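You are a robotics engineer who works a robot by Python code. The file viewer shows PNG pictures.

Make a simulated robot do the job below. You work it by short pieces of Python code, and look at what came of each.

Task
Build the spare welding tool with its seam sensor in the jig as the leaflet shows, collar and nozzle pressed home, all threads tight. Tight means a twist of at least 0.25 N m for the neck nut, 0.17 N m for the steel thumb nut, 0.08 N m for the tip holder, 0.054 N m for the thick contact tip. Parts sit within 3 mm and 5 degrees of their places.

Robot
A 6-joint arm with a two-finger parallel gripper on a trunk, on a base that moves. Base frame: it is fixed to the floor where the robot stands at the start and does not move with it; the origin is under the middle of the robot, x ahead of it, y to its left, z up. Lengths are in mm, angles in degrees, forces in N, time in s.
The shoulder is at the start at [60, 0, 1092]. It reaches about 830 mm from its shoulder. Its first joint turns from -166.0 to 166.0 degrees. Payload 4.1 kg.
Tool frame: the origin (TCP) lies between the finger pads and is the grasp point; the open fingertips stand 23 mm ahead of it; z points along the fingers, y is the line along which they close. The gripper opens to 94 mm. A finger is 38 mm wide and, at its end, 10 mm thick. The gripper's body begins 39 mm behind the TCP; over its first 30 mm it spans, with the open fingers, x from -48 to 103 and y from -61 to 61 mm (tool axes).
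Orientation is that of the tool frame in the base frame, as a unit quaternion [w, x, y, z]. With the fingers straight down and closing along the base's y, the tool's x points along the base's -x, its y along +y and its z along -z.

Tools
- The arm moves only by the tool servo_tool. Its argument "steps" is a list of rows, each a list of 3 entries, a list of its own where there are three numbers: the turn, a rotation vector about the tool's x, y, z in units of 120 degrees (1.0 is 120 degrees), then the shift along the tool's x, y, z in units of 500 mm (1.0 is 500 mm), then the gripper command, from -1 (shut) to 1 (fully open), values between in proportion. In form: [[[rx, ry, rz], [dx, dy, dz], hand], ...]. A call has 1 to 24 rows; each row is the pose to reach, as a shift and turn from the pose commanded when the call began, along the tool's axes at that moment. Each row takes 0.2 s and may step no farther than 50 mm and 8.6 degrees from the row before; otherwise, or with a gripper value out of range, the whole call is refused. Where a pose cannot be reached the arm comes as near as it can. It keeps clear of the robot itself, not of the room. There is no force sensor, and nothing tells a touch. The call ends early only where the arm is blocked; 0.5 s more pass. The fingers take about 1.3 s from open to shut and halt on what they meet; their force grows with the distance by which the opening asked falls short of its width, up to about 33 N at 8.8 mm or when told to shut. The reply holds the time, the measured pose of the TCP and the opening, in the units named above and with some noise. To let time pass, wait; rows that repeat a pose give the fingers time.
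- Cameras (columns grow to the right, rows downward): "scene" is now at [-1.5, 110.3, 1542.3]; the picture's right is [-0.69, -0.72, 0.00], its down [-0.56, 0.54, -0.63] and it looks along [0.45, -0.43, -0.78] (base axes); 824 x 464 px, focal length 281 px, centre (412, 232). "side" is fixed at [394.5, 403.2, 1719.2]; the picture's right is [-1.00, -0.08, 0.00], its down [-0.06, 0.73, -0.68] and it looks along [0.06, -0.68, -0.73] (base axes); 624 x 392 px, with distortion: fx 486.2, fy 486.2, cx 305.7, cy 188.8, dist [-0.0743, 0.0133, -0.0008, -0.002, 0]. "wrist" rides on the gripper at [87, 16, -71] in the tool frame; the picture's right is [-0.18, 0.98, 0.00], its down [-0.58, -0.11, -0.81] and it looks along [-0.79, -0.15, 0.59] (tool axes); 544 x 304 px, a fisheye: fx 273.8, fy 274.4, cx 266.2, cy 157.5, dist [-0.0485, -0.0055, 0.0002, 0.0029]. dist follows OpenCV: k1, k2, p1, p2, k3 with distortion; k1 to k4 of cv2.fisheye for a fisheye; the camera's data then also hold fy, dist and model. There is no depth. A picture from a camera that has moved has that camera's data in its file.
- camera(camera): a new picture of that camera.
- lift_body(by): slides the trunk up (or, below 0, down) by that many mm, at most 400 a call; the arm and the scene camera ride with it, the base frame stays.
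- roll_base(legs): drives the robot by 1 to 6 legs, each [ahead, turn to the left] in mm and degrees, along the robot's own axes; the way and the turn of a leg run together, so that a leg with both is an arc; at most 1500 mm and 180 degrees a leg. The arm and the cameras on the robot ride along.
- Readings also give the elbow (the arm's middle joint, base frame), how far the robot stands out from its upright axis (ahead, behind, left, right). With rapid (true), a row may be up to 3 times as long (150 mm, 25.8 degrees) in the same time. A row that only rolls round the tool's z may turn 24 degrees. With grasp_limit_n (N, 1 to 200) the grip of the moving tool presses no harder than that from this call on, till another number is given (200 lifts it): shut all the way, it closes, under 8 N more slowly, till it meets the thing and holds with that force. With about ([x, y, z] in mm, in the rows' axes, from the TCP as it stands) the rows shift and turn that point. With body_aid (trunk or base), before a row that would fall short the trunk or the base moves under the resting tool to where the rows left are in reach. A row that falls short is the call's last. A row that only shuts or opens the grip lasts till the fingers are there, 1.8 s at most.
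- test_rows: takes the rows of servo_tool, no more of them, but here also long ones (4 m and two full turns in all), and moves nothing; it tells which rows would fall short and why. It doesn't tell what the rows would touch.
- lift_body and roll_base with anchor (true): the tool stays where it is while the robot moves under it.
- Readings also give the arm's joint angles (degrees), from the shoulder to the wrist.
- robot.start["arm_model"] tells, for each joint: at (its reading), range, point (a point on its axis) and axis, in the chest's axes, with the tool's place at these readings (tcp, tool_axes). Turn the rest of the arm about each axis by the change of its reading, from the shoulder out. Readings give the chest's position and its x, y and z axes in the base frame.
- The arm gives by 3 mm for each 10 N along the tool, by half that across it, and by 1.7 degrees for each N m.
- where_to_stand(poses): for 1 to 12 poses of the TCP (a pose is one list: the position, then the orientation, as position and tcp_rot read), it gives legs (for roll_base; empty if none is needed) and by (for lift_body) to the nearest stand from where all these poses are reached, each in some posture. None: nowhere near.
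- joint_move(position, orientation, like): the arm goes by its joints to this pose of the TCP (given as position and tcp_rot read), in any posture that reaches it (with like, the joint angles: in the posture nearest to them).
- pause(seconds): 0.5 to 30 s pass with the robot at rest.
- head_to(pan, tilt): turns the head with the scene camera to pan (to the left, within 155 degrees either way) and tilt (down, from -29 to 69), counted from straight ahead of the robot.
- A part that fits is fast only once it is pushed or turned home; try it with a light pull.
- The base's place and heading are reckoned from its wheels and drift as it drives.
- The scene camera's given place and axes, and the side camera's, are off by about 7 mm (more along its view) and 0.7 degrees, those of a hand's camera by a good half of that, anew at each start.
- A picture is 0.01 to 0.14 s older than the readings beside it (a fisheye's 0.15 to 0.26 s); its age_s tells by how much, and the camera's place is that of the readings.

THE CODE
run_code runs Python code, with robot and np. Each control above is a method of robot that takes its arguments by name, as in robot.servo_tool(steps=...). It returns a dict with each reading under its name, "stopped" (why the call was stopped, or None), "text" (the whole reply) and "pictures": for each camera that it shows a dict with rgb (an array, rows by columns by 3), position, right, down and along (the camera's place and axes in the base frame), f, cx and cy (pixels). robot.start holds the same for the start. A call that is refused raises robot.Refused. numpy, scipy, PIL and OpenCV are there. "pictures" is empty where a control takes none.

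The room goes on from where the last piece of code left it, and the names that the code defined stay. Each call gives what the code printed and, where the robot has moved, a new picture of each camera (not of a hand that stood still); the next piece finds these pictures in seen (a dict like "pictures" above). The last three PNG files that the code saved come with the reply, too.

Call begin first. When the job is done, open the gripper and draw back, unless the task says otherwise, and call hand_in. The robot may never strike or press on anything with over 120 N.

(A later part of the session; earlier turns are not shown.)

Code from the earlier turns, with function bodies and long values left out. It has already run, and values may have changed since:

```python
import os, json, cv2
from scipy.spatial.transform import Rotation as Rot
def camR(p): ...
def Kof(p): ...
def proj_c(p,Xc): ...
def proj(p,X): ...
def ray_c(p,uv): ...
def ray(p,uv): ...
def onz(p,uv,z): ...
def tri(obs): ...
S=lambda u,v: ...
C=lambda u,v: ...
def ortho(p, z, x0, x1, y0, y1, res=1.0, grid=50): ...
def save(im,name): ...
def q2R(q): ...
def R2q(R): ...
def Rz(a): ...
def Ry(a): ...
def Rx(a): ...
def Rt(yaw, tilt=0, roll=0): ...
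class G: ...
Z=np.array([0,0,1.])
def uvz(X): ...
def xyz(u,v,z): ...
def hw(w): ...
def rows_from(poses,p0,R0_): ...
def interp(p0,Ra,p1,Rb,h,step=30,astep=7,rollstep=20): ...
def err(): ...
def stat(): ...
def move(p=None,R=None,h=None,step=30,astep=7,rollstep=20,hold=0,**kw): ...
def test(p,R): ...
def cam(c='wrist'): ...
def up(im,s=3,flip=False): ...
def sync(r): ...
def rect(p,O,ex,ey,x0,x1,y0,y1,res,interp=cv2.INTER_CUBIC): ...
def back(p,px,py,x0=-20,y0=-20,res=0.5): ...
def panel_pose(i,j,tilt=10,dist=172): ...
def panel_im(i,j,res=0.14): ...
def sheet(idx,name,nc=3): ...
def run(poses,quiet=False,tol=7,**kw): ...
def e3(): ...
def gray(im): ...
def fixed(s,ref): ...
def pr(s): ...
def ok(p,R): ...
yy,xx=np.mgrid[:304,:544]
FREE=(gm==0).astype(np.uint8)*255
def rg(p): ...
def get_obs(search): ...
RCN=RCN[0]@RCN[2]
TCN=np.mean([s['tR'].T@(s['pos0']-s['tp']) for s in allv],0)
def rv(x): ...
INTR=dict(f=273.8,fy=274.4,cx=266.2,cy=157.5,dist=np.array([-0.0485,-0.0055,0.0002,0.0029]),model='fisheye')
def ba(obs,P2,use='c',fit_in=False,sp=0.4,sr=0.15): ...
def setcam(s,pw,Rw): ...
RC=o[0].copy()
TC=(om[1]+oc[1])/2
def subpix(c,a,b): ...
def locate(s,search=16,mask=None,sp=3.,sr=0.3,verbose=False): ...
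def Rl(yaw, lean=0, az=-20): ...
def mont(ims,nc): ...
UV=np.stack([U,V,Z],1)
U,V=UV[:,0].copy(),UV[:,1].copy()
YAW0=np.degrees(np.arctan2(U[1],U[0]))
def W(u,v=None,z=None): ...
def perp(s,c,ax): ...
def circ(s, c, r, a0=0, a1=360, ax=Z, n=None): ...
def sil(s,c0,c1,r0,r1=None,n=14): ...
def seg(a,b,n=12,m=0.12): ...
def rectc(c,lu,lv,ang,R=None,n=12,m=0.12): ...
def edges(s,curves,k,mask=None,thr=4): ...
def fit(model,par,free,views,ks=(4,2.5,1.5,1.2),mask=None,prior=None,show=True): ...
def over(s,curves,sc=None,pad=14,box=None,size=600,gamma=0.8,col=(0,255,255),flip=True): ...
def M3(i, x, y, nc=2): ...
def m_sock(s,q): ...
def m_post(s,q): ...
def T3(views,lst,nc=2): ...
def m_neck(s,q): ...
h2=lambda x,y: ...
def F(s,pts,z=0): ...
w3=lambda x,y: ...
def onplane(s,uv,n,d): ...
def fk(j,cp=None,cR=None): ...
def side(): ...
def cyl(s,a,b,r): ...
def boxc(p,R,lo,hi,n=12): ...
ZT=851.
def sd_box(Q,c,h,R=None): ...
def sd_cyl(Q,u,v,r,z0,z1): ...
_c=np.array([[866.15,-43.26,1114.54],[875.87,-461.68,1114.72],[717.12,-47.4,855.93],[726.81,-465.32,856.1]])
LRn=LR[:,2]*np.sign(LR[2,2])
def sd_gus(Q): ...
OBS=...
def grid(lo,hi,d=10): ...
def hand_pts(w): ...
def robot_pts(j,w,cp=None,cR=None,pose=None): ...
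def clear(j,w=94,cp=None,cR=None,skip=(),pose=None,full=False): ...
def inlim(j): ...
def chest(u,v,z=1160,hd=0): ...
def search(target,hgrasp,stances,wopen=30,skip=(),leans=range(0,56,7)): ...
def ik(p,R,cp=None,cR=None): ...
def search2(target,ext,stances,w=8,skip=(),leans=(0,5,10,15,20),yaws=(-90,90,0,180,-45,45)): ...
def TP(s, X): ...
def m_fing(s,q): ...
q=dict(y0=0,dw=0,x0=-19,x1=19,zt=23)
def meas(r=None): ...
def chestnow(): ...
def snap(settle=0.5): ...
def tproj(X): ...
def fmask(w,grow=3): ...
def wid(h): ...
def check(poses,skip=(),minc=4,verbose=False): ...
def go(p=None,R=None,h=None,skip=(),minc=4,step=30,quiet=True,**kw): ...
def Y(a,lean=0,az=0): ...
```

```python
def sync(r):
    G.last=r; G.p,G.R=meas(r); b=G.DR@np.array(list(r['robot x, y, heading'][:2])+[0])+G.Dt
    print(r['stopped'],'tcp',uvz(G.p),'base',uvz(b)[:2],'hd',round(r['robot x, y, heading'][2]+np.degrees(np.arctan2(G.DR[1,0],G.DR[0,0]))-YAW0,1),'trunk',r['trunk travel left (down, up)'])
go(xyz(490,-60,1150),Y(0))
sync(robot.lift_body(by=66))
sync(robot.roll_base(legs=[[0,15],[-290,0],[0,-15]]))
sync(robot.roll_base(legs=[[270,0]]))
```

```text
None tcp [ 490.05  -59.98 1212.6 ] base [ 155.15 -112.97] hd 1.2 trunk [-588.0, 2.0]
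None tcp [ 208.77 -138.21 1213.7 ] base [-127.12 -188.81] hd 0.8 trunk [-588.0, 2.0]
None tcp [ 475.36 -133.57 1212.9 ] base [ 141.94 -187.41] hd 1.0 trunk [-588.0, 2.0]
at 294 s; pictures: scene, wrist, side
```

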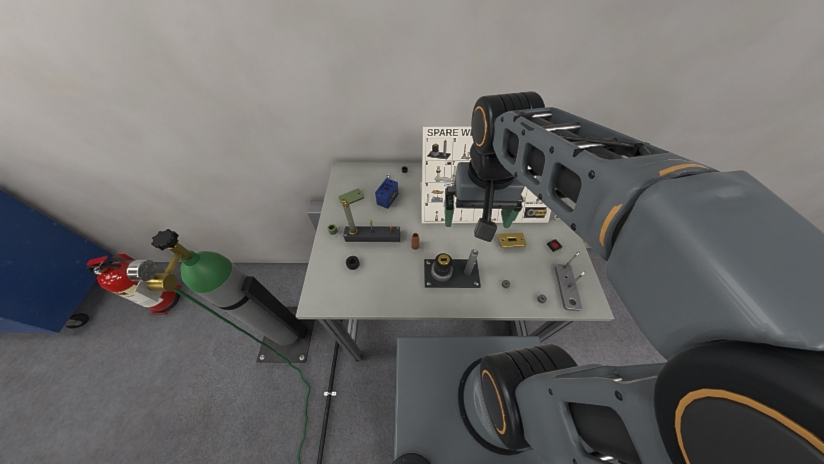

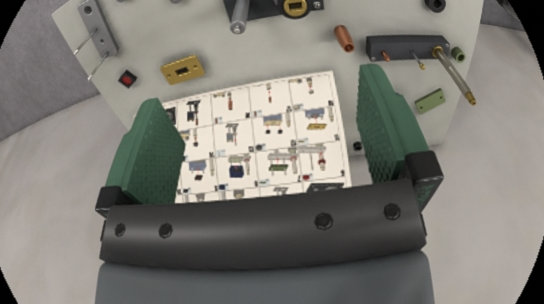

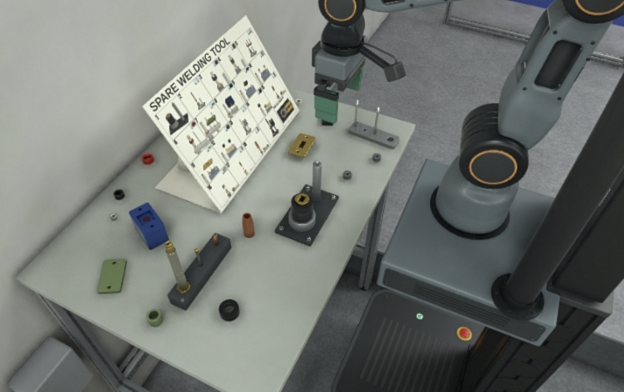

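```python
def register(poses,search=44):
    ss=[]
    for p,R in poses:
        go(p,R); s=snap(); n,e=locate(s,search,mask=s['mask'],sp=30,sr=2); print('  ',n,round(e,2),uvz(s['vp']-s['mp']) if n else None,Rot.from_matrix(s['vR']@s['eR'].T).as_rotvec(degrees=True) if n else None)
        if n>=20: ss.append(s)
    def sol(pk,Rk,full):
        c=np.mean([s[pk] for s in ss],0); a=np.mean([Rot.from_matrix(s['vR']@s[Rk].T).as_rotvec(degrees=True) for s in ss],0)
        if not full: a[:2]=0
        Q=rv(a); t=np.mean([s['vp']-Q@s[pk] for s in ss],0); return Q,t
    Q,t=sol('mp','eR',False); G.DR,G.Dt=Q@G.DR,Q@G.Dt+t
    Q2,t2=sol('cp','cR',True); G.p,G.R=Q2@G.p+t2,Q2@G.R
    print('cmd residuals',[np.round(uvz(s['vp']-Q2@s['cp']-t2),1).tolist() for s in ss])
    cp,cR=chestnow(); print('chest',uvz(cp),'hd',np.degrees(np.arctan2(cR[1,0],cR[0,0]))-YAW0)
register([(xyz(680,-200,1120),Y(0,10)),(xyz(700,-280,1100),Y(10,10)),(xyz(700,-160,1100),Y(-20,10))])
```

```text
98 0.06 [ 3.82 -1.91  0.32] [ 0.08  0.05 -0.03]
   85 0.09 [ 4.13 -1.74 -0.13] [ 0.04  0.02 -0.05]
   83 0.06 [ 3.17 -1.16 -0.87] [ 0.02 -0.02  0.07]
cmd residuals [[-0.4, 0.0, 0.5], [1.1, -0.6, -0.6], [-0.6, 0.6, 0.1]]
chest [ 144.24 -187.19 1158.27] hd 1.0215170634646427
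at 301 s; pictures: scene, wrist, side
```

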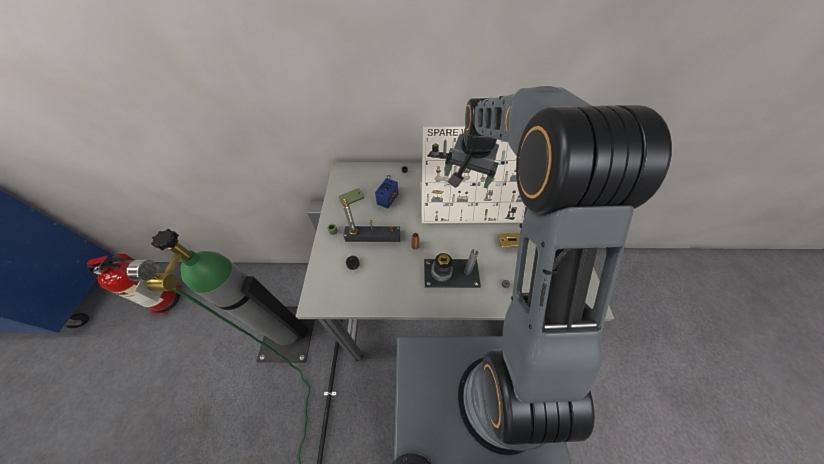

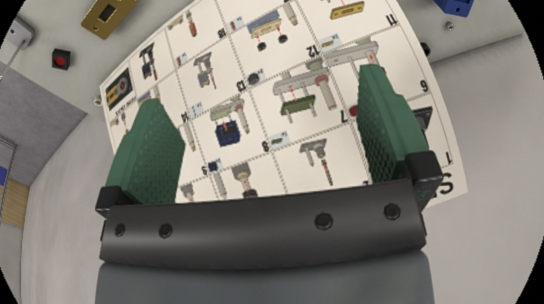

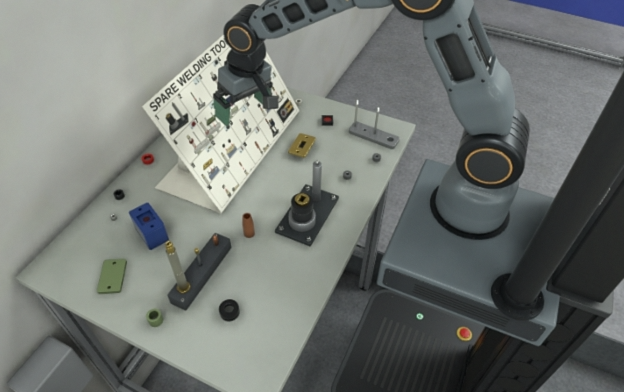

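```python
go(xyz(520,-170,1220),Y(0))
sync(robot.roll_base(legs=[[130,0]]))
s=side(); cp,cR=chestnow()
save(over(s,boxc(cp,cR,(-100,-100,-245),(175,200,-165),25),box=(250,120,560,392),sc=5,flip=False),'w.png')
```

```text
None tcp [ 651.3  -167.71 1221.57] base [ 274.04 -184.93] hd 1.3 trunk [-588.0, 2.0]
at 304 s; pictures: scene, wrist, side, w.png
```

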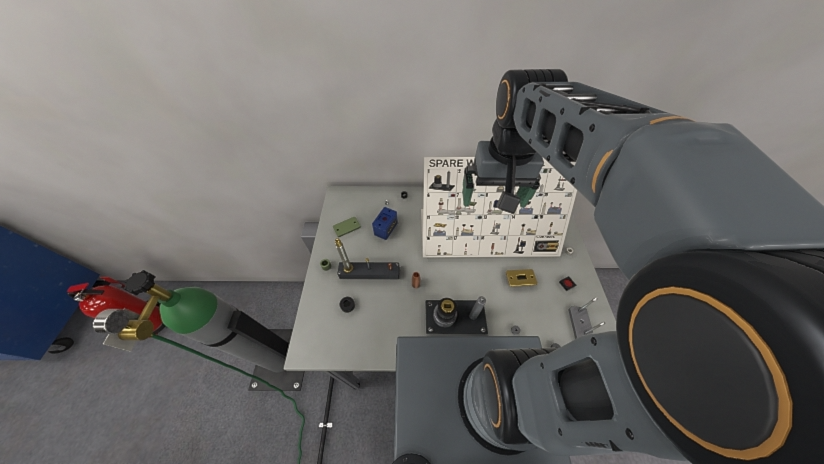

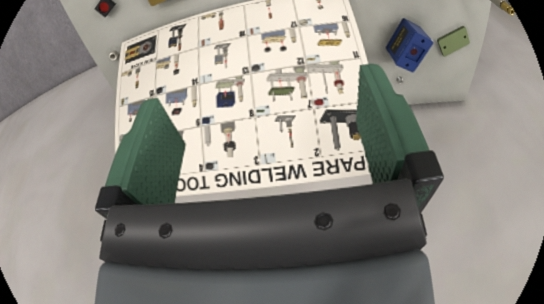

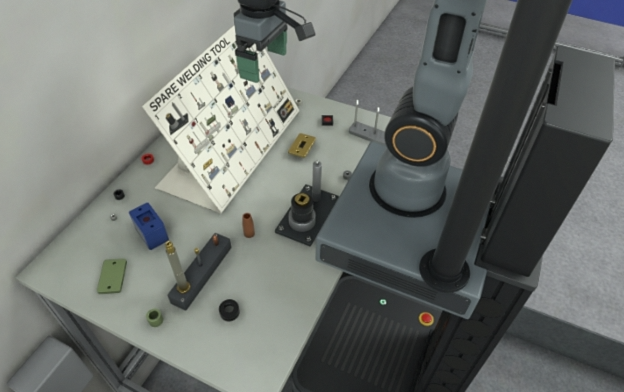

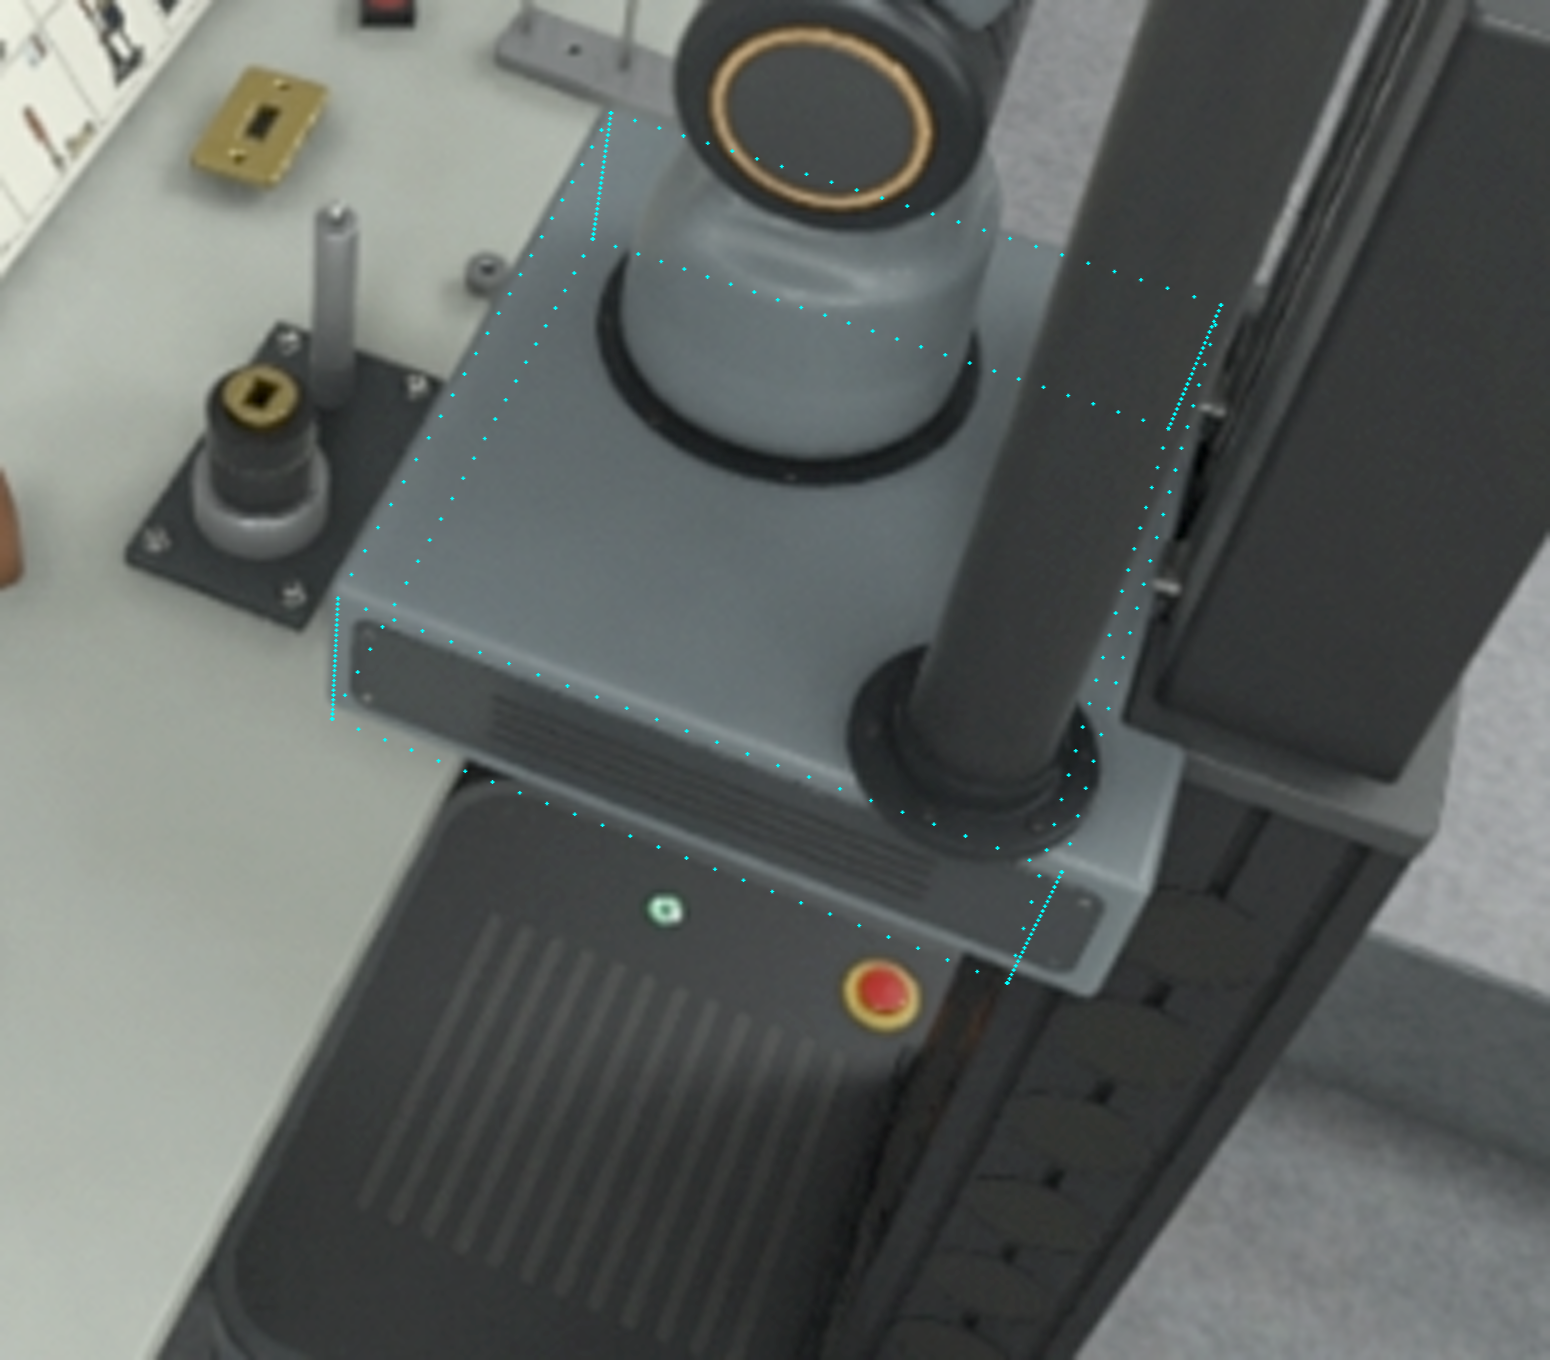

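```python
sync(robot.roll_base(legs=[[40,0]]))
register([(xyz(700,-200,1120),Y(0,10)),(xyz(720,-280,1100),Y(10,10)),(xyz(720,-160,1100),Y(-20,10)),(xyz(720,-220,1100),Y(0,0))])
OBS['box']=lambda Q,c=uvz(chestnow()[0]): sd_box(Q,c+[22,50,-205],np.array([155,150,41]))
G.bv=[]
go(xyz(760,-220,1220),Y(0))
for u,v,z,yaw in [(915,-330,1200,90),(915,-220,1200,90),(915,-260,1200,-90),(915,-130,1200,-90)]:
    if yaw==-90 and len(G.bv)==2: go(xyz(880,-220,1220),Y(0))
    print(go(xyz(u,v,z),Y(yaw,10))); G.bv.append(snap())
save(mont([up(s['rgb'][:210,110:420],3,True) for s in G.bv],2),'w.png')
```

```text
None tcp [ 692.82 -167.03 1220.07] base [ 316.6  -184.19] hd 1.3 trunk [-588.0, 2.0]
   98 0.06 [-1.47 -0.51  0.33] [ 0.03  0.1  -0.21]
   81 0.07 [-0.39  0.02  0.58] [-0.    0.13 -0.11]
   82 0.06 [-1.73  0.88  1.06] [ 0.02  0.03 -0.02]
   92 0.06 [-0.9  -0.38  0.57] [ 0.01 -0.07 -0.13]
cmd residuals [[1.3, 0.9, -0.3], [0.1, -0.8, 0.0], [-1.5, -0.5, 0.2], [0.1, 0.3, 0.1]]
chest [ 313.57 -183.79 1159.41] hd 1.0090397083512883
(42.1, 'wall', 'hand', array([ 915., -330., 1200.]))
(41.1, 'wall', 'hand', array([ 915., -220., 1200.]))
(41.5, 'wall', 'hand', array([ 915., -260., 1200.]))
(40.3, 'wall', 'hand', array([ 915., -130., 1200.]))
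at 327 s; pictures: scene, wrist, side, w.png
```

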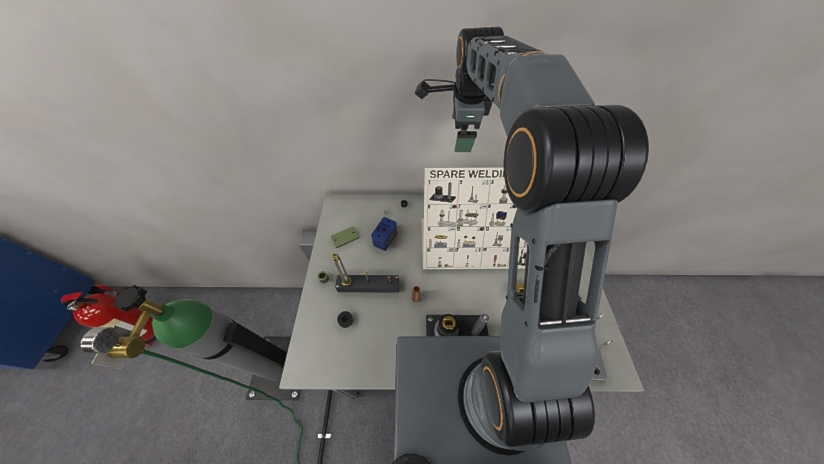

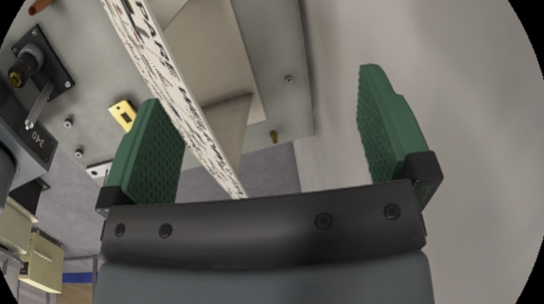

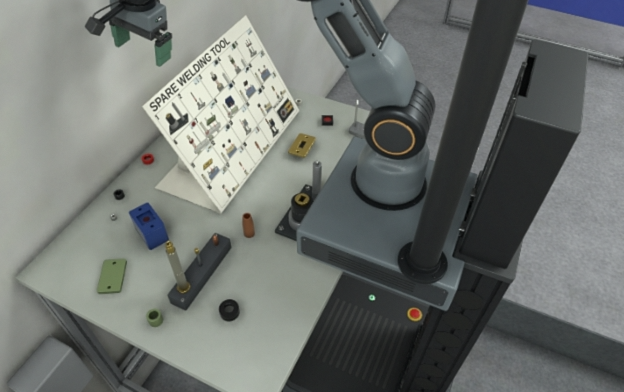

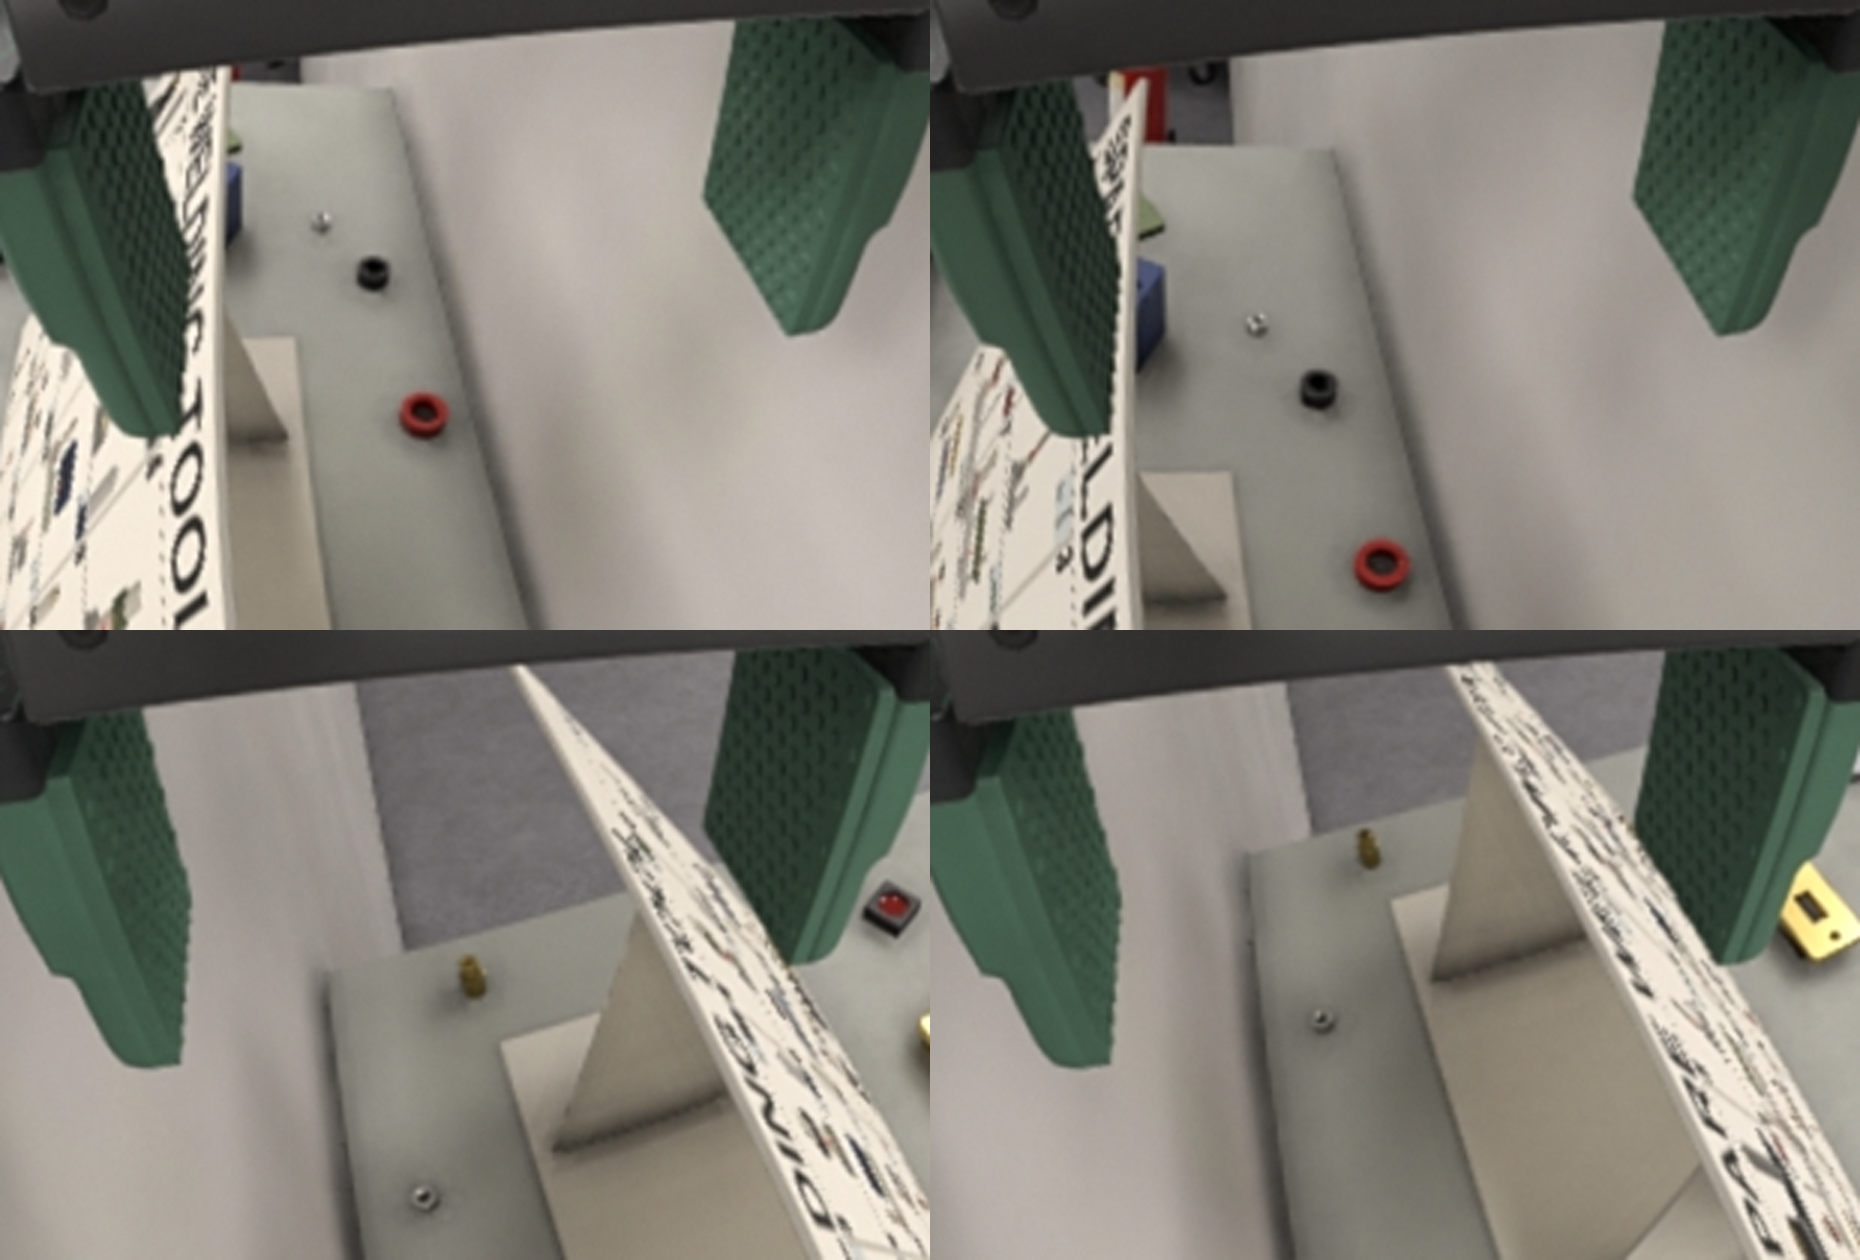

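```python
B=G.bv
def Q3(i,x,y,z): return uvz(onz(B[i],M3(i,x,y),z))
print('wall-floor',Q3(0,301,80,0),Q3(1,1236,140,0),Q3(1,1231,70,0))
for z in(180,200,220): print('wall-platform',z,Q3(2,404,945,z),Q3(2,358,690,z),Q3(3,1310,832,z))
print('table back',Q3(0,392,90,851),Q3(0,520,622,851),Q3(1,1334,151,851),Q3(1,1450,622,851),Q3(2,331,973,851),Q3(2,349,1250,851),Q3(3,1251,856,851),Q3(3,1284,1250,851))
print('red',T3(B,[(0,424,414),(1,1382,565)]),Q3(0,424,414,857),Q3(1,1382,565,857))
print('black',Q3(0,373,272,858),Q3(1,1319,389,858),'sp1',Q3(0,321,222,855),Q3(1,1256,324,855))
print('sp2',T3(B,[(2,425,1197),(3,1322,1020)]),Q3(2,425,1197,855),Q3(3,1322,1020,855))
print('holder',T3(B,[(2,468,960),(3,1365,833)]),T3(B,[(2,476,989),(3,1371,860)]))
print('g2 foot',T3(B,[(2,553,1152),(3,1432,981)]),'standBR',T3(B,[(2,501,1043),(3,1391,900)]))
print('g2 edge',onplane(B[2],M3(2,636,912),V,-377),onplane(B[3],M3(3,1479,738),V,-377))
print('g1 foot',T3(B,[(0,289,440),(1,1227,600)]),onplane(B[0],M3(0,227,315),V,-126),onplane(B[1],M3(1,1141,475),V,-126))
print('top back edge',onplane(B[2],M3(2,513,668),Z,1113),onplane(B[0],M3(0,236,620),Z,1113),onplane(B[1],M3(1,1147,78),Z,1113))
```

```text
wall-floor [1010.53 1777.71    0.  ] [1022.15 1567.01    0.  ] [1017.92 1958.84    0.  ]
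wall-platform 180 [ 1033.9  -1184.52   180.  ] [ 1035.38 -2129.13   180.  ] [ 1038.83 -1383.53   180.  ]
wall-platform 200 [ 1031.85 -1166.04   200.  ] [ 1033.3  -2093.41   200.  ] [ 1036.68 -1359.05   200.  ]
wall-platform 220 [ 1029.79 -1147.56   220.  ] [ 1031.22 -2057.68   220.  ] [ 1034.54 -1334.58   220.  ]
table back [1017.57  292.21  851.  ] [1017.36 -261.56  851.  ] [1018.76  295.37  851.  ] [1018.98 -151.12  851.  ] [1019.54 -555.25  851.  ] [1029.52 -345.64  851.  ] [1018.07 -551.31  851.  ] [1025.37 -214.02  851.  ]
red (array([ 988.16, -110.61,  853.47]), array([0.06, 0.07])) [ 987.38 -113.21  857.  ] [ 987.17 -112.3   857.  ]
black [969.53  17.64 858.  ] [969.75  17.85 858.  ] sp1 [934.65  77.63 855.  ] [933.94  78.77 855.  ]
sp2 (array([ 980.88, -367.9 ,  855.29]), array([0.2 , 0.17])) [ 981.25 -368.05  855.  ] [ 980.59 -368.08  855.  ]
holder (array([ 923.58, -515.64,  874.83]), array([0.23, 0.19])) (array([ 923.93, -507.07,  854.4 ]), array([0.01, 0.01]))
g2 foot (array([ 905.76, -374.97,  857.76]), array([0.35, 0.3 ])) standBR (array([ 917.36, -460.56,  853.79]), array([0.16, 0.14]))
g2 edge [ 855.4  -377.   1036.92] [ 854.25 -377.   1034.29]
g1 foot (array([ 901.19, -125.48,  848.85]), array([0.35, 0.4 ])) [ 868.12 -126.    961.62] [ 864.79 -126.    981.76]
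top back edge [ 876.76 -448.74 1113.  ] [ 876.3  -355.36 1113.  ] [ 868.87  -39.27 1113.  ]
at 327 s; pictures: none, as the robot has not moved
```

```python
def sd_gus(Q):
    a=np.maximum((Q-_c[0])@LRn,(Q[:,0]-(904-0.018*(Q[:,1]+250))+(Q[:,2]-857)*0.28)*0.963); b=np.minimum(np.abs(Q[:,1]+126),np.abs(Q[:,1]+377))-4
    a=np.maximum(a,Q[:,2]-1065)
    return np.hypot(np.maximum(a,0),np.maximum(b,0))+np.minimum(np.maximum(a,b),0)
OBS['gusset']=sd_gus; OBS['wall']=lambda Q:1025-0.004*Q[:,1]-Q[:,0]
OBS['holder']=lambda Q:sd_cyl(Q,924,-509,8,851,880)
st=[(314,-184)]
for ext in (93,134):
  for n,tg in [('red',(987,-113)),('sp2',(981,-362))]:
    print(ext,n); [print('  ',a) for a in search2(tg,ext,st,skip=('holder',),leans=(4,6,8,10,12,14,16),yaws=(-90,90,0,-20,20))[:5]]
print(search((987,-112),1.5,st,skip=('sensor',))[:3])
```

```text
93 red
   ((9.1, 'wall', 'hand'), (314, -184), 8, 0, 0, 67)
   ((8.2, 'leaflet', 'forearm'), (314, -184), 12, -40, 0, 67)
   ((7.8, 'wall', 'hand'), (314, -184), 10, -40, 0, 65)
   ((7.7, 'leaflet', 'forearm'), (314, -184), 10, 0, 0, 70)
   ((4.4, 'wall', 'hand'), (314, -184), 6, 0, 0, 63)
93 sp2
   ((8.1, 'leaflet', 'forearm'), (314, -184), 8, -40, 0, 59)
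   ((7.8, 'wall', 'hand'), (314, -184), 6, -40, 0, 56)
   ((7.6, 'leaflet', 'forearm'), (314, -184), 6, 0, 0, 56)
   ((6.6, 'wall', 'hand'), (314, -184), 4, 0, 0, 52)
   ((5.0, 'leaflet', 'forearm'), (314, -184), 10, -40, 0, 63)
134 red
   ((15.9, 'wall', 'hand'), (314, -184), 16, 40, 90, 79)
   ((15.8, 'wall', 'hand'), (314, -184), 16, -40, -90, 74)
   ((14.9, 'wall', 'hand'), (314, -184), 12, 0, -90, 77)
   ((14.9, 'wall', 'hand'), (314, -184), 16, 40, -90, 79)
   ((14.7, 'wall', 'hand'), (314, -184), 12, 0, 90, 77)
134 sp2
   ((15.6, 'wall', 'hand'), (314, -184), 10, 0, -90, 67)
   ((15.3, 'wall', 'hand'), (314, -184), 10, 0, 90, 67)
   ((15.3, 'leaflet', 'flange'), (314, -184), 14, -40, -90, 73)
   ((15.3, 'leaflet', 'flange'), (314, -184), 14, -40, 90, 73)
   ((13.1, 'wall', 'hand'), (314, -184), 12, -40, -90, 70)
[((-12.5, 'leaflet', 'forearm'), (314, -184), 49, -70, 180, 48, 20), ((-14.9, 'leaflet', 'forearm'), (314, -184), 49, -60, 180, 60, 20), ((-17.1, 'wall', 'hand'), (314, -184), 49, -80, 180, 30, 20)]
at 327 s; pictures: none, as the robot has not moved
```

```python
go(xyz(860,-60,1220),Y(-45)); go(xyz(820,80,1150),Y(-19))
G.sv=[]
for u,v,z,yaw in [(810,84,980,-19),(820,100,980,-70),(825,75,980,30)]:
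    go(xyz(u,v,z),Y(yaw)); G.sv.append(snap())
go(xyz(820,190,990),Y(-20))
for u,v,z,yaw in [(825,205,930,-59),(815,203,930,-15)]:
    go(xyz(u,v,z),Y(yaw)); G.sv.append(snap())
save(mont([up(s['rgb'][:210,110:420],3,True) for s in G.sv],2),'w.png')
```

```text
at 346 s; pictures: scene, wrist, side, w.png
```

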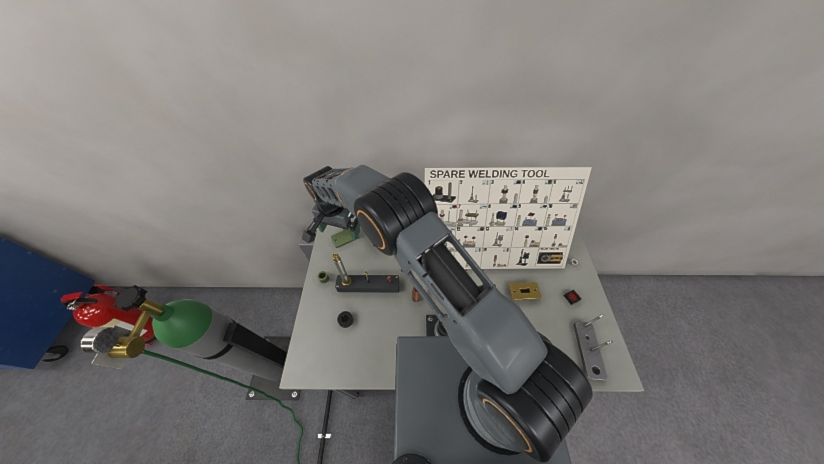

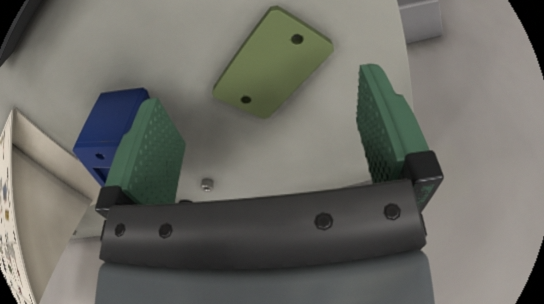

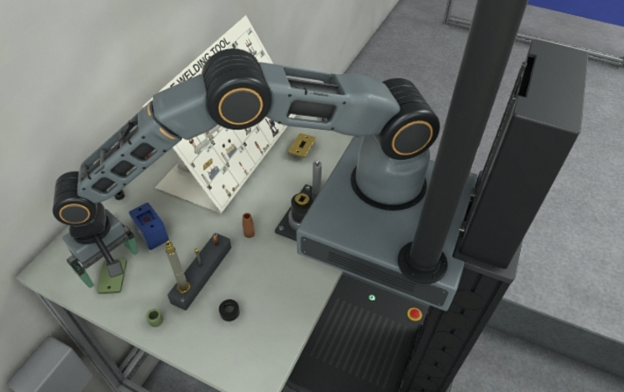

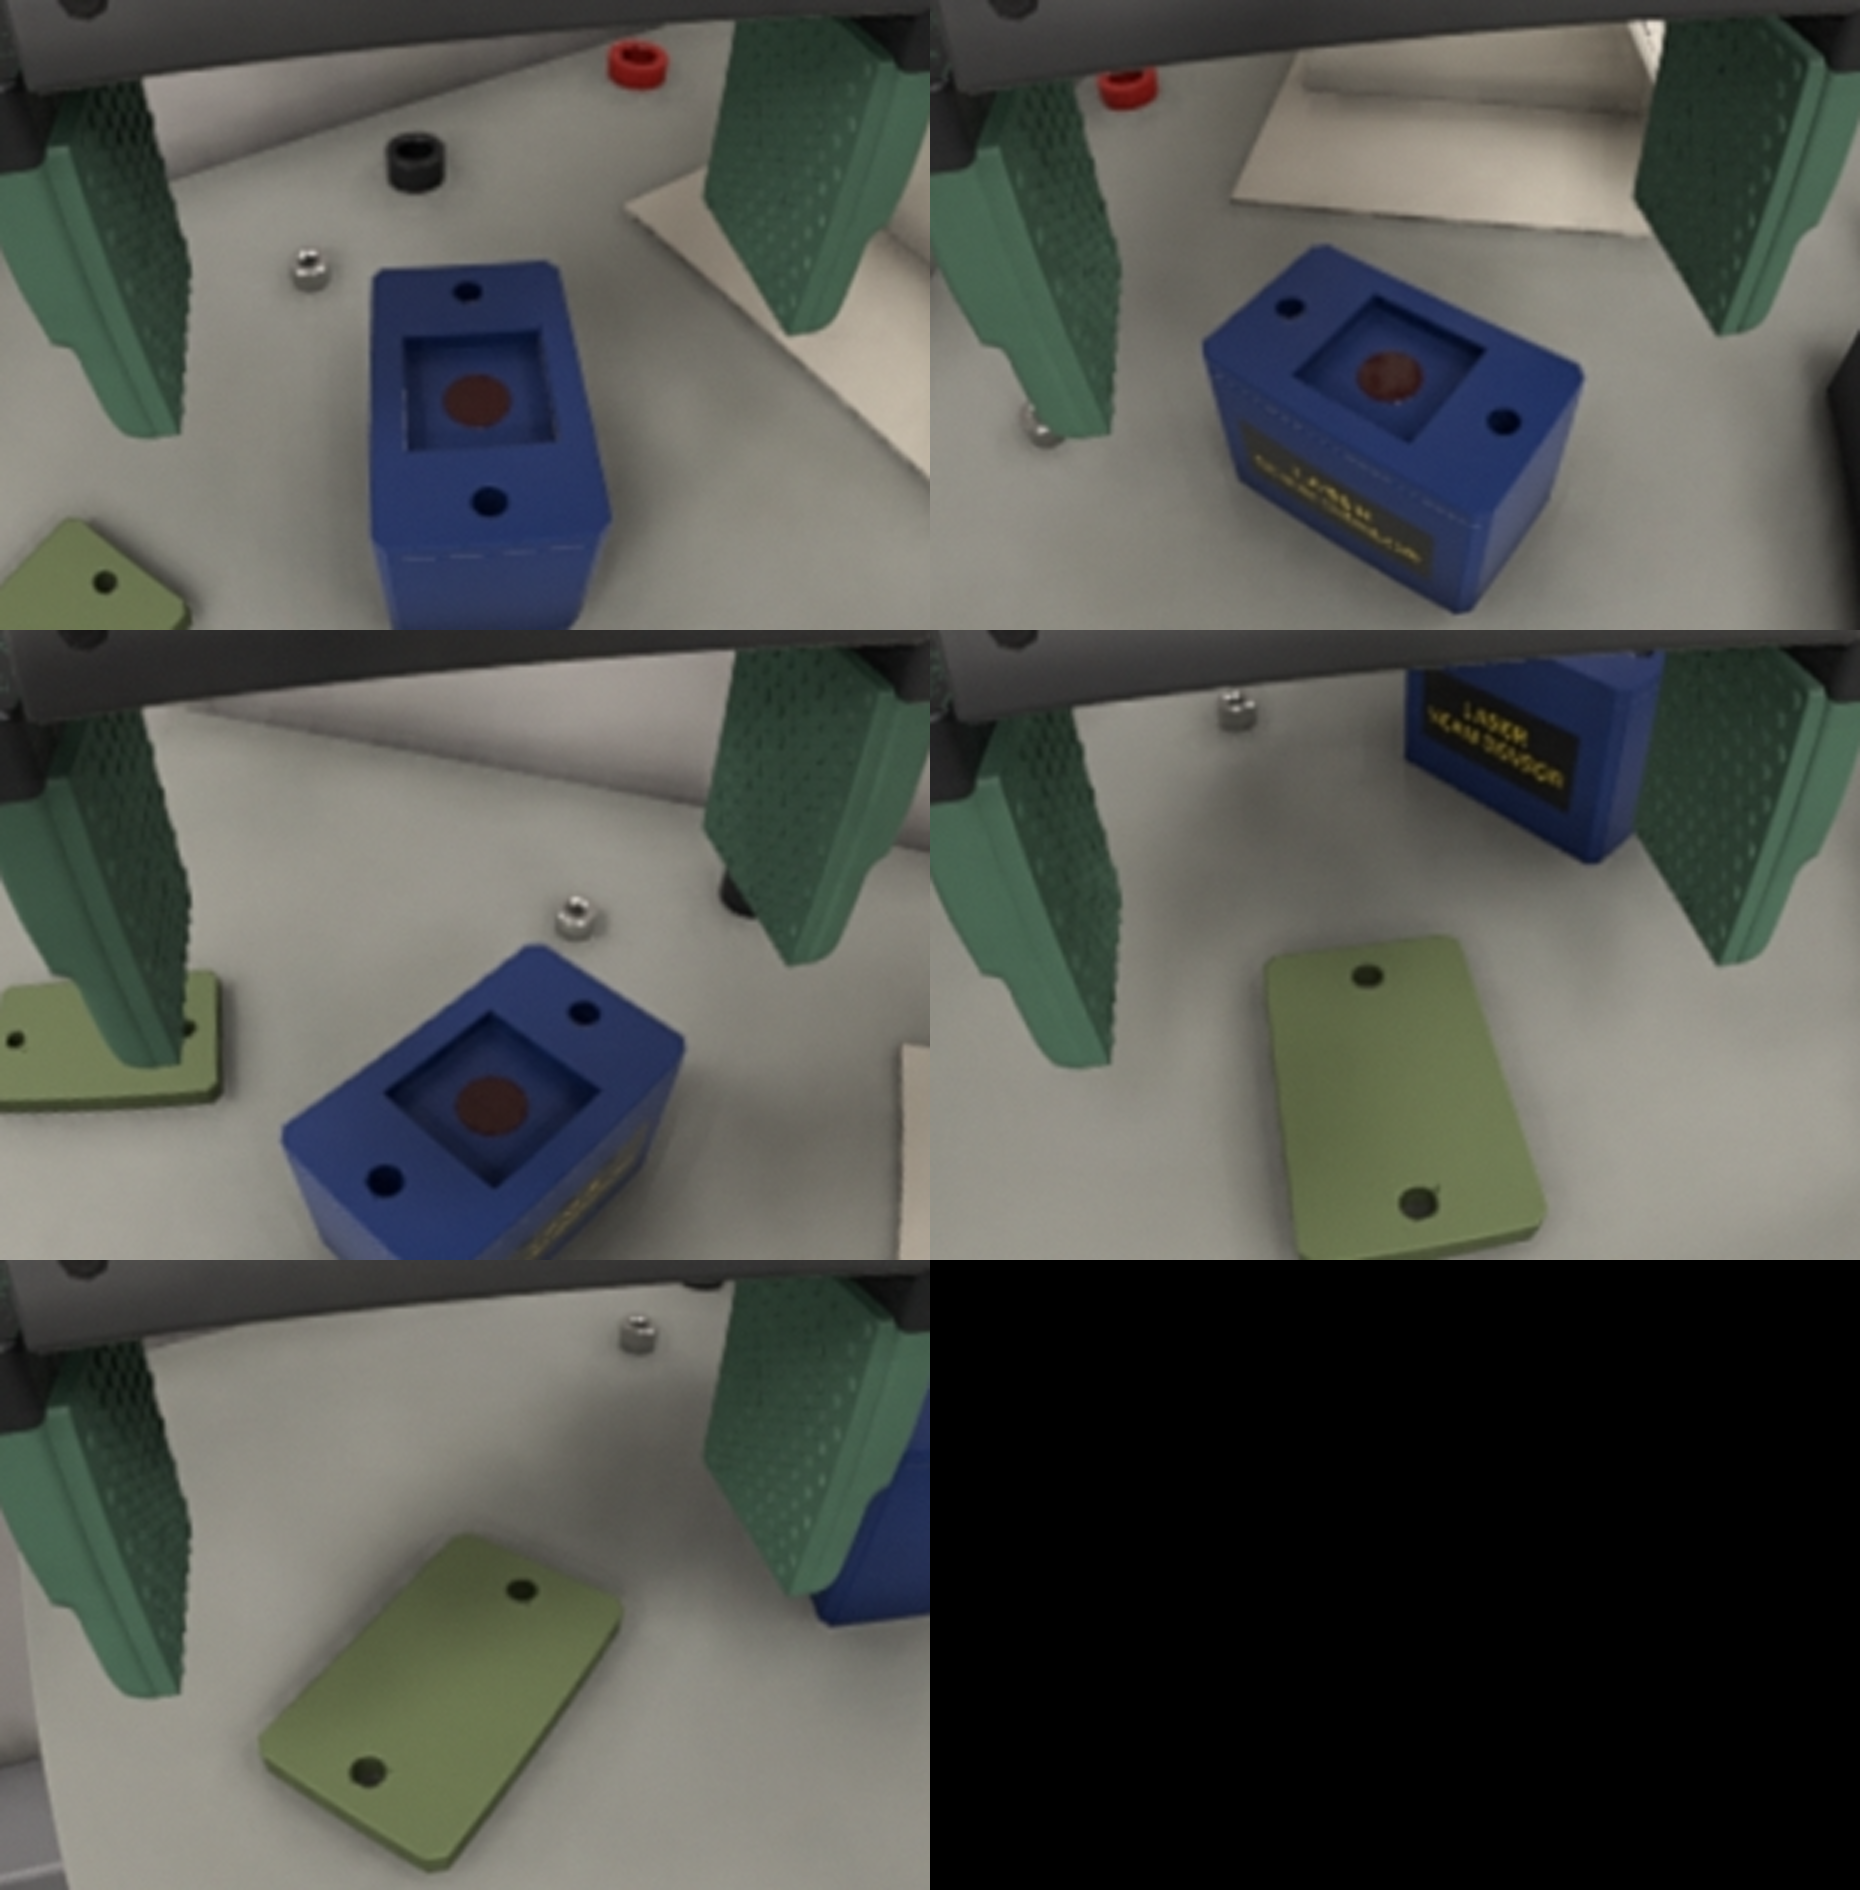

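```python
def m_plate(s,q):
    R=Rz(YAW0+q['a']); c=W(q['u'],q['v'],q['z']); out=rectc(c,q['L'],q['Wd'],q['a'],m=0.15)
    out+=[circ(s,c+R[:,0]*sg*q['hs']/2,q['hr'],n=20) for sg in(-1,1)]
    if q.get('pl'): out+=rectc(c,q['pl'],q['pw'],q['a'])
    return out
B=G.sv
h1=T3(B,[(0,489,502),(1,1504,421),(2,385,1180)])[0]; h2_=T3(B,[(0,467,292),(1,1290,307),(2,584,1012)])[0]; print(h1,h2_)
c=(h1+h2_)/2; SE=fit(m_plate,dict(u=c[0],v=c[1],z=c[2],a=np.degrees(np.arctan2(*(h2_-h1)[1::-1])),L=80,Wd=44,hs=60,hr=3.5,pl=31,pw=31),'u v z a L Wd hs hr pl pw',B[:3])
h1=T3(B,[(3,1418,1203),(4,368,1772),(2,15,1040)])[0]; h2_=T3(B,[(3,1367,976),(4,521,1590),(0,105,581)])[0]; print(h1,h2_)
c=(h1+h2_)/2; GP=fit(m_plate,dict(u=c[0],v=c[1],z=c[2],a=np.degrees(np.arctan2(*(h2_-h1)[1::-1])),L=80,Wd=48,hs=60,hr=3.5),'u v z a L Wd hs hr',B[3:])
def m_ring(s,q):
    c=W(q['u'],q['v'],q['z']); b=W(q['u'],q['v'],q['z']-q['h'])
    out=[circ(s,c,q['r'],95,265),circ(s,b,q['r'],-75,75)]+sil(s,b+Z*q['h']*.15,c-Z*q['h']*.15,q['r'],n=6)
    if q.get('ri'): out.append(circ(s,c,q['ri'],n=20))
    return out
S1=fit(m_ring,dict(u=934,v=78,z=859,h=8,r=6,ri=3),'u v z h r ri',[B[0],B[2],B[3],B[4]])
BK=fit(m_ring,dict(u=969.5,v=18,z=865,h=13,r=11,ri=7),'u v z h r ri',[B[0],G.bv[1],G.bv[0],G.b1],mask=FREE)
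save(mont([over(s,m_plate(s,SE),size=480) for s in B[:2]]+[over(s,m_plate(s,GP),size=480) for s in B[3:]]+[over(s,m_ring(s,S1),size=480) for s in (B[0],B[2],B[4])]+[over(B[0],m_ring(B[0],BK),size=480)],4),'w.png')
```

```text
[800.31  86.31 908.16] [854.05  60.4  908.22]
u=827.14(0.04) v=73.18(0.03) z=907.75(0.05) a=-25.71(0.07) L=79.14(0.16) Wd=47.58(0.10) hs=59.68(0.10) hr=3.48(0.03) pl=32.33(0.11) pw=32.35(0.07) | n 394/408 med 0.20 px
[814.51 227.63 857.8 ] [845.29 176.19 857.81]
u=830.08(0.07) v=201.42(0.09) z=857.68(0.15) a=-59.39(0.08) L=81.78(0.17) Wd=47.83(0.12) hs=60.05(0.16) hr=3.64(0.04) | n 150/176 med 0.19 px
u=932.85(0.18) v=77.73(0.10) z=859.32(0.19) h=9.99(0.25) r=4.28(0.12) ri=2.80(0.13) | n 210/284 med 0.37 px
u=969.26(0.10) v=17.19(0.07) z=862.96(0.15) h=12.72(0.26) r=11.56(0.08) ri=11.78(0.12) | n 273/284 med 0.25 px
at 346 s; pictures: w.png
```

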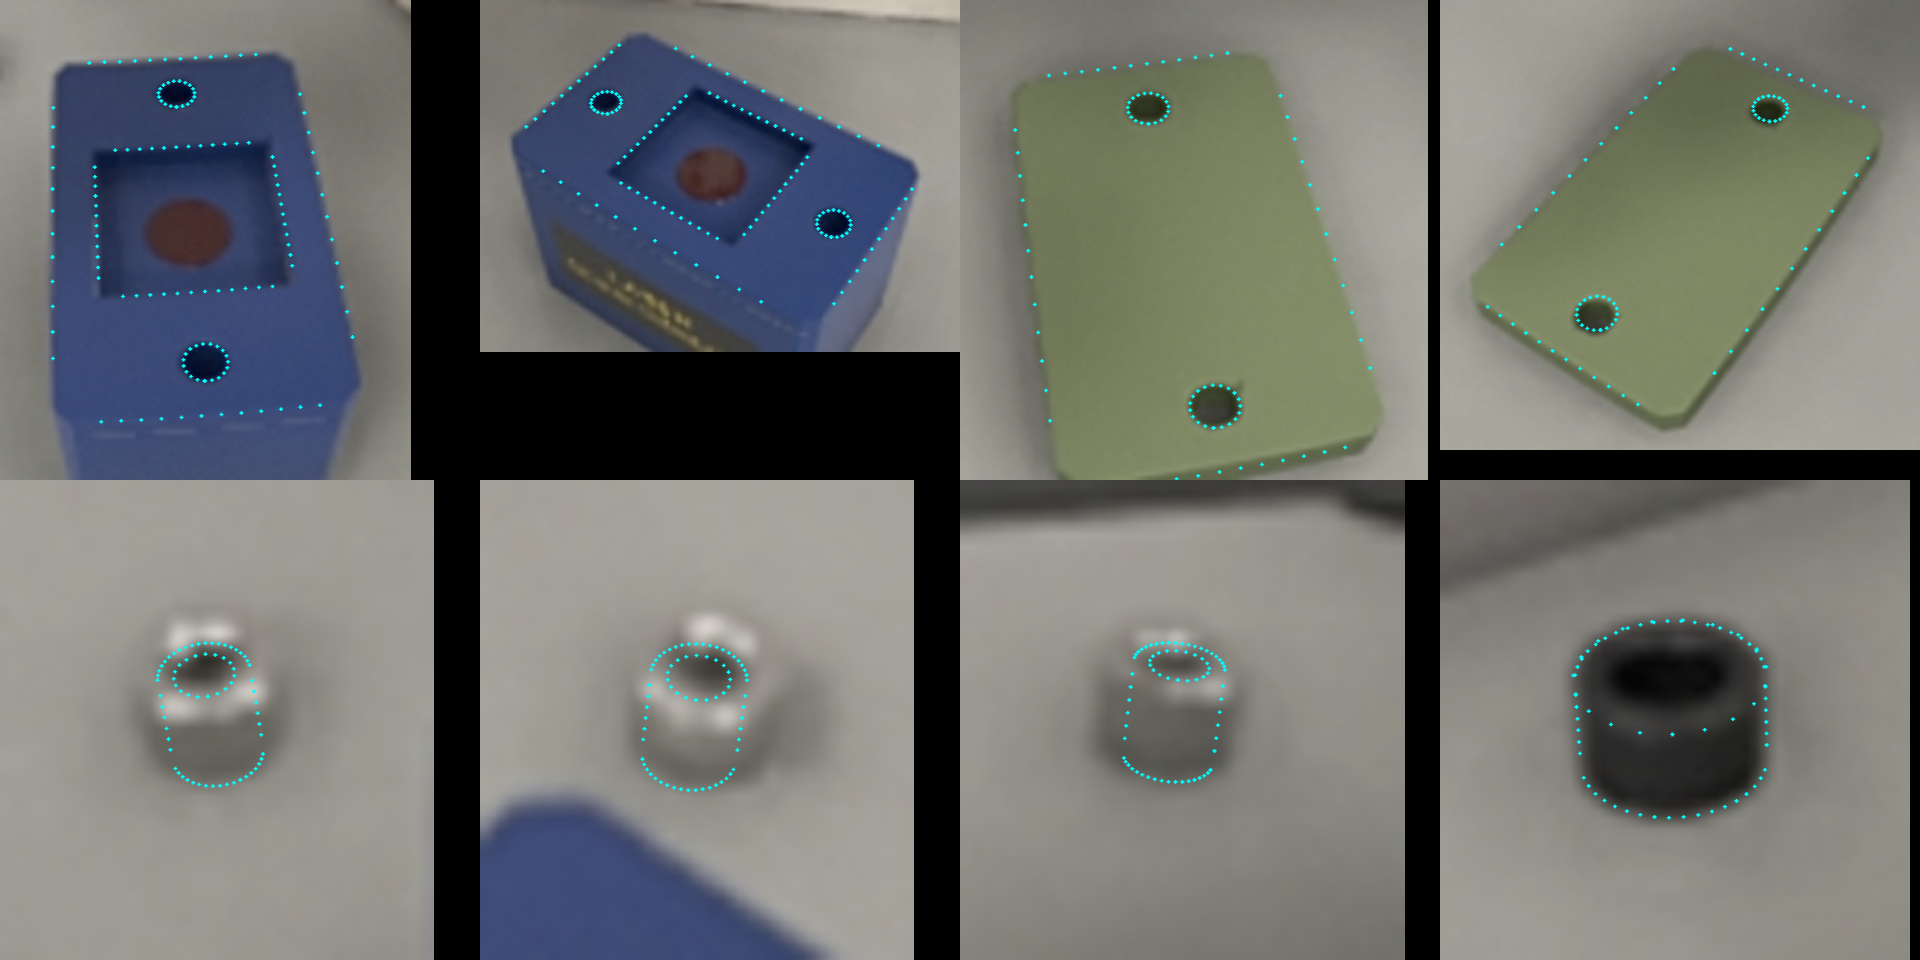

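```python
def grip(force=200):
    move(h=-1,quiet=True,grasp_limit_n=force); G.last=robot.pause(seconds=0.5); print('grip width',G.last['width'],'err',uvz(err()[0])); return G.last['width']
def opento(w): move(h=hw(w),quiet=True); return G.last['width']
def dz(d,step=10,**kw): return move(G.p+Z*d,quiet=True,step=step,**kw)
def toz(z,step=10,**kw): return dz(z-G.p[2],step,**kw)
def look(name='w.png',sc=4,box=(130,0,410,210),s=None):
    s=s or snap(); G.s=s; save(over(s,[],box=box,sc=sc),name); return s
OBS['sensor']=lambda Q:sd_box(Q,np.array([827.1,73.2,880]),np.array([40,24,28]),Rz(-25.7))
go(xyz(GP['u'],GP['v'],905),Y(GP['a']),h=hw(62)); toz(876)
s0=snap(); grip(); dz(30); s=snap()
save(mont([over(a,[],box=(130,0,410,210),sc=3.4) for a in(s0,s)],2),'w.png')
```

```text
grip width 46.8 err [-0.94  2.62  0.91]
at 352 s; pictures: scene, wrist, side, w.png
```

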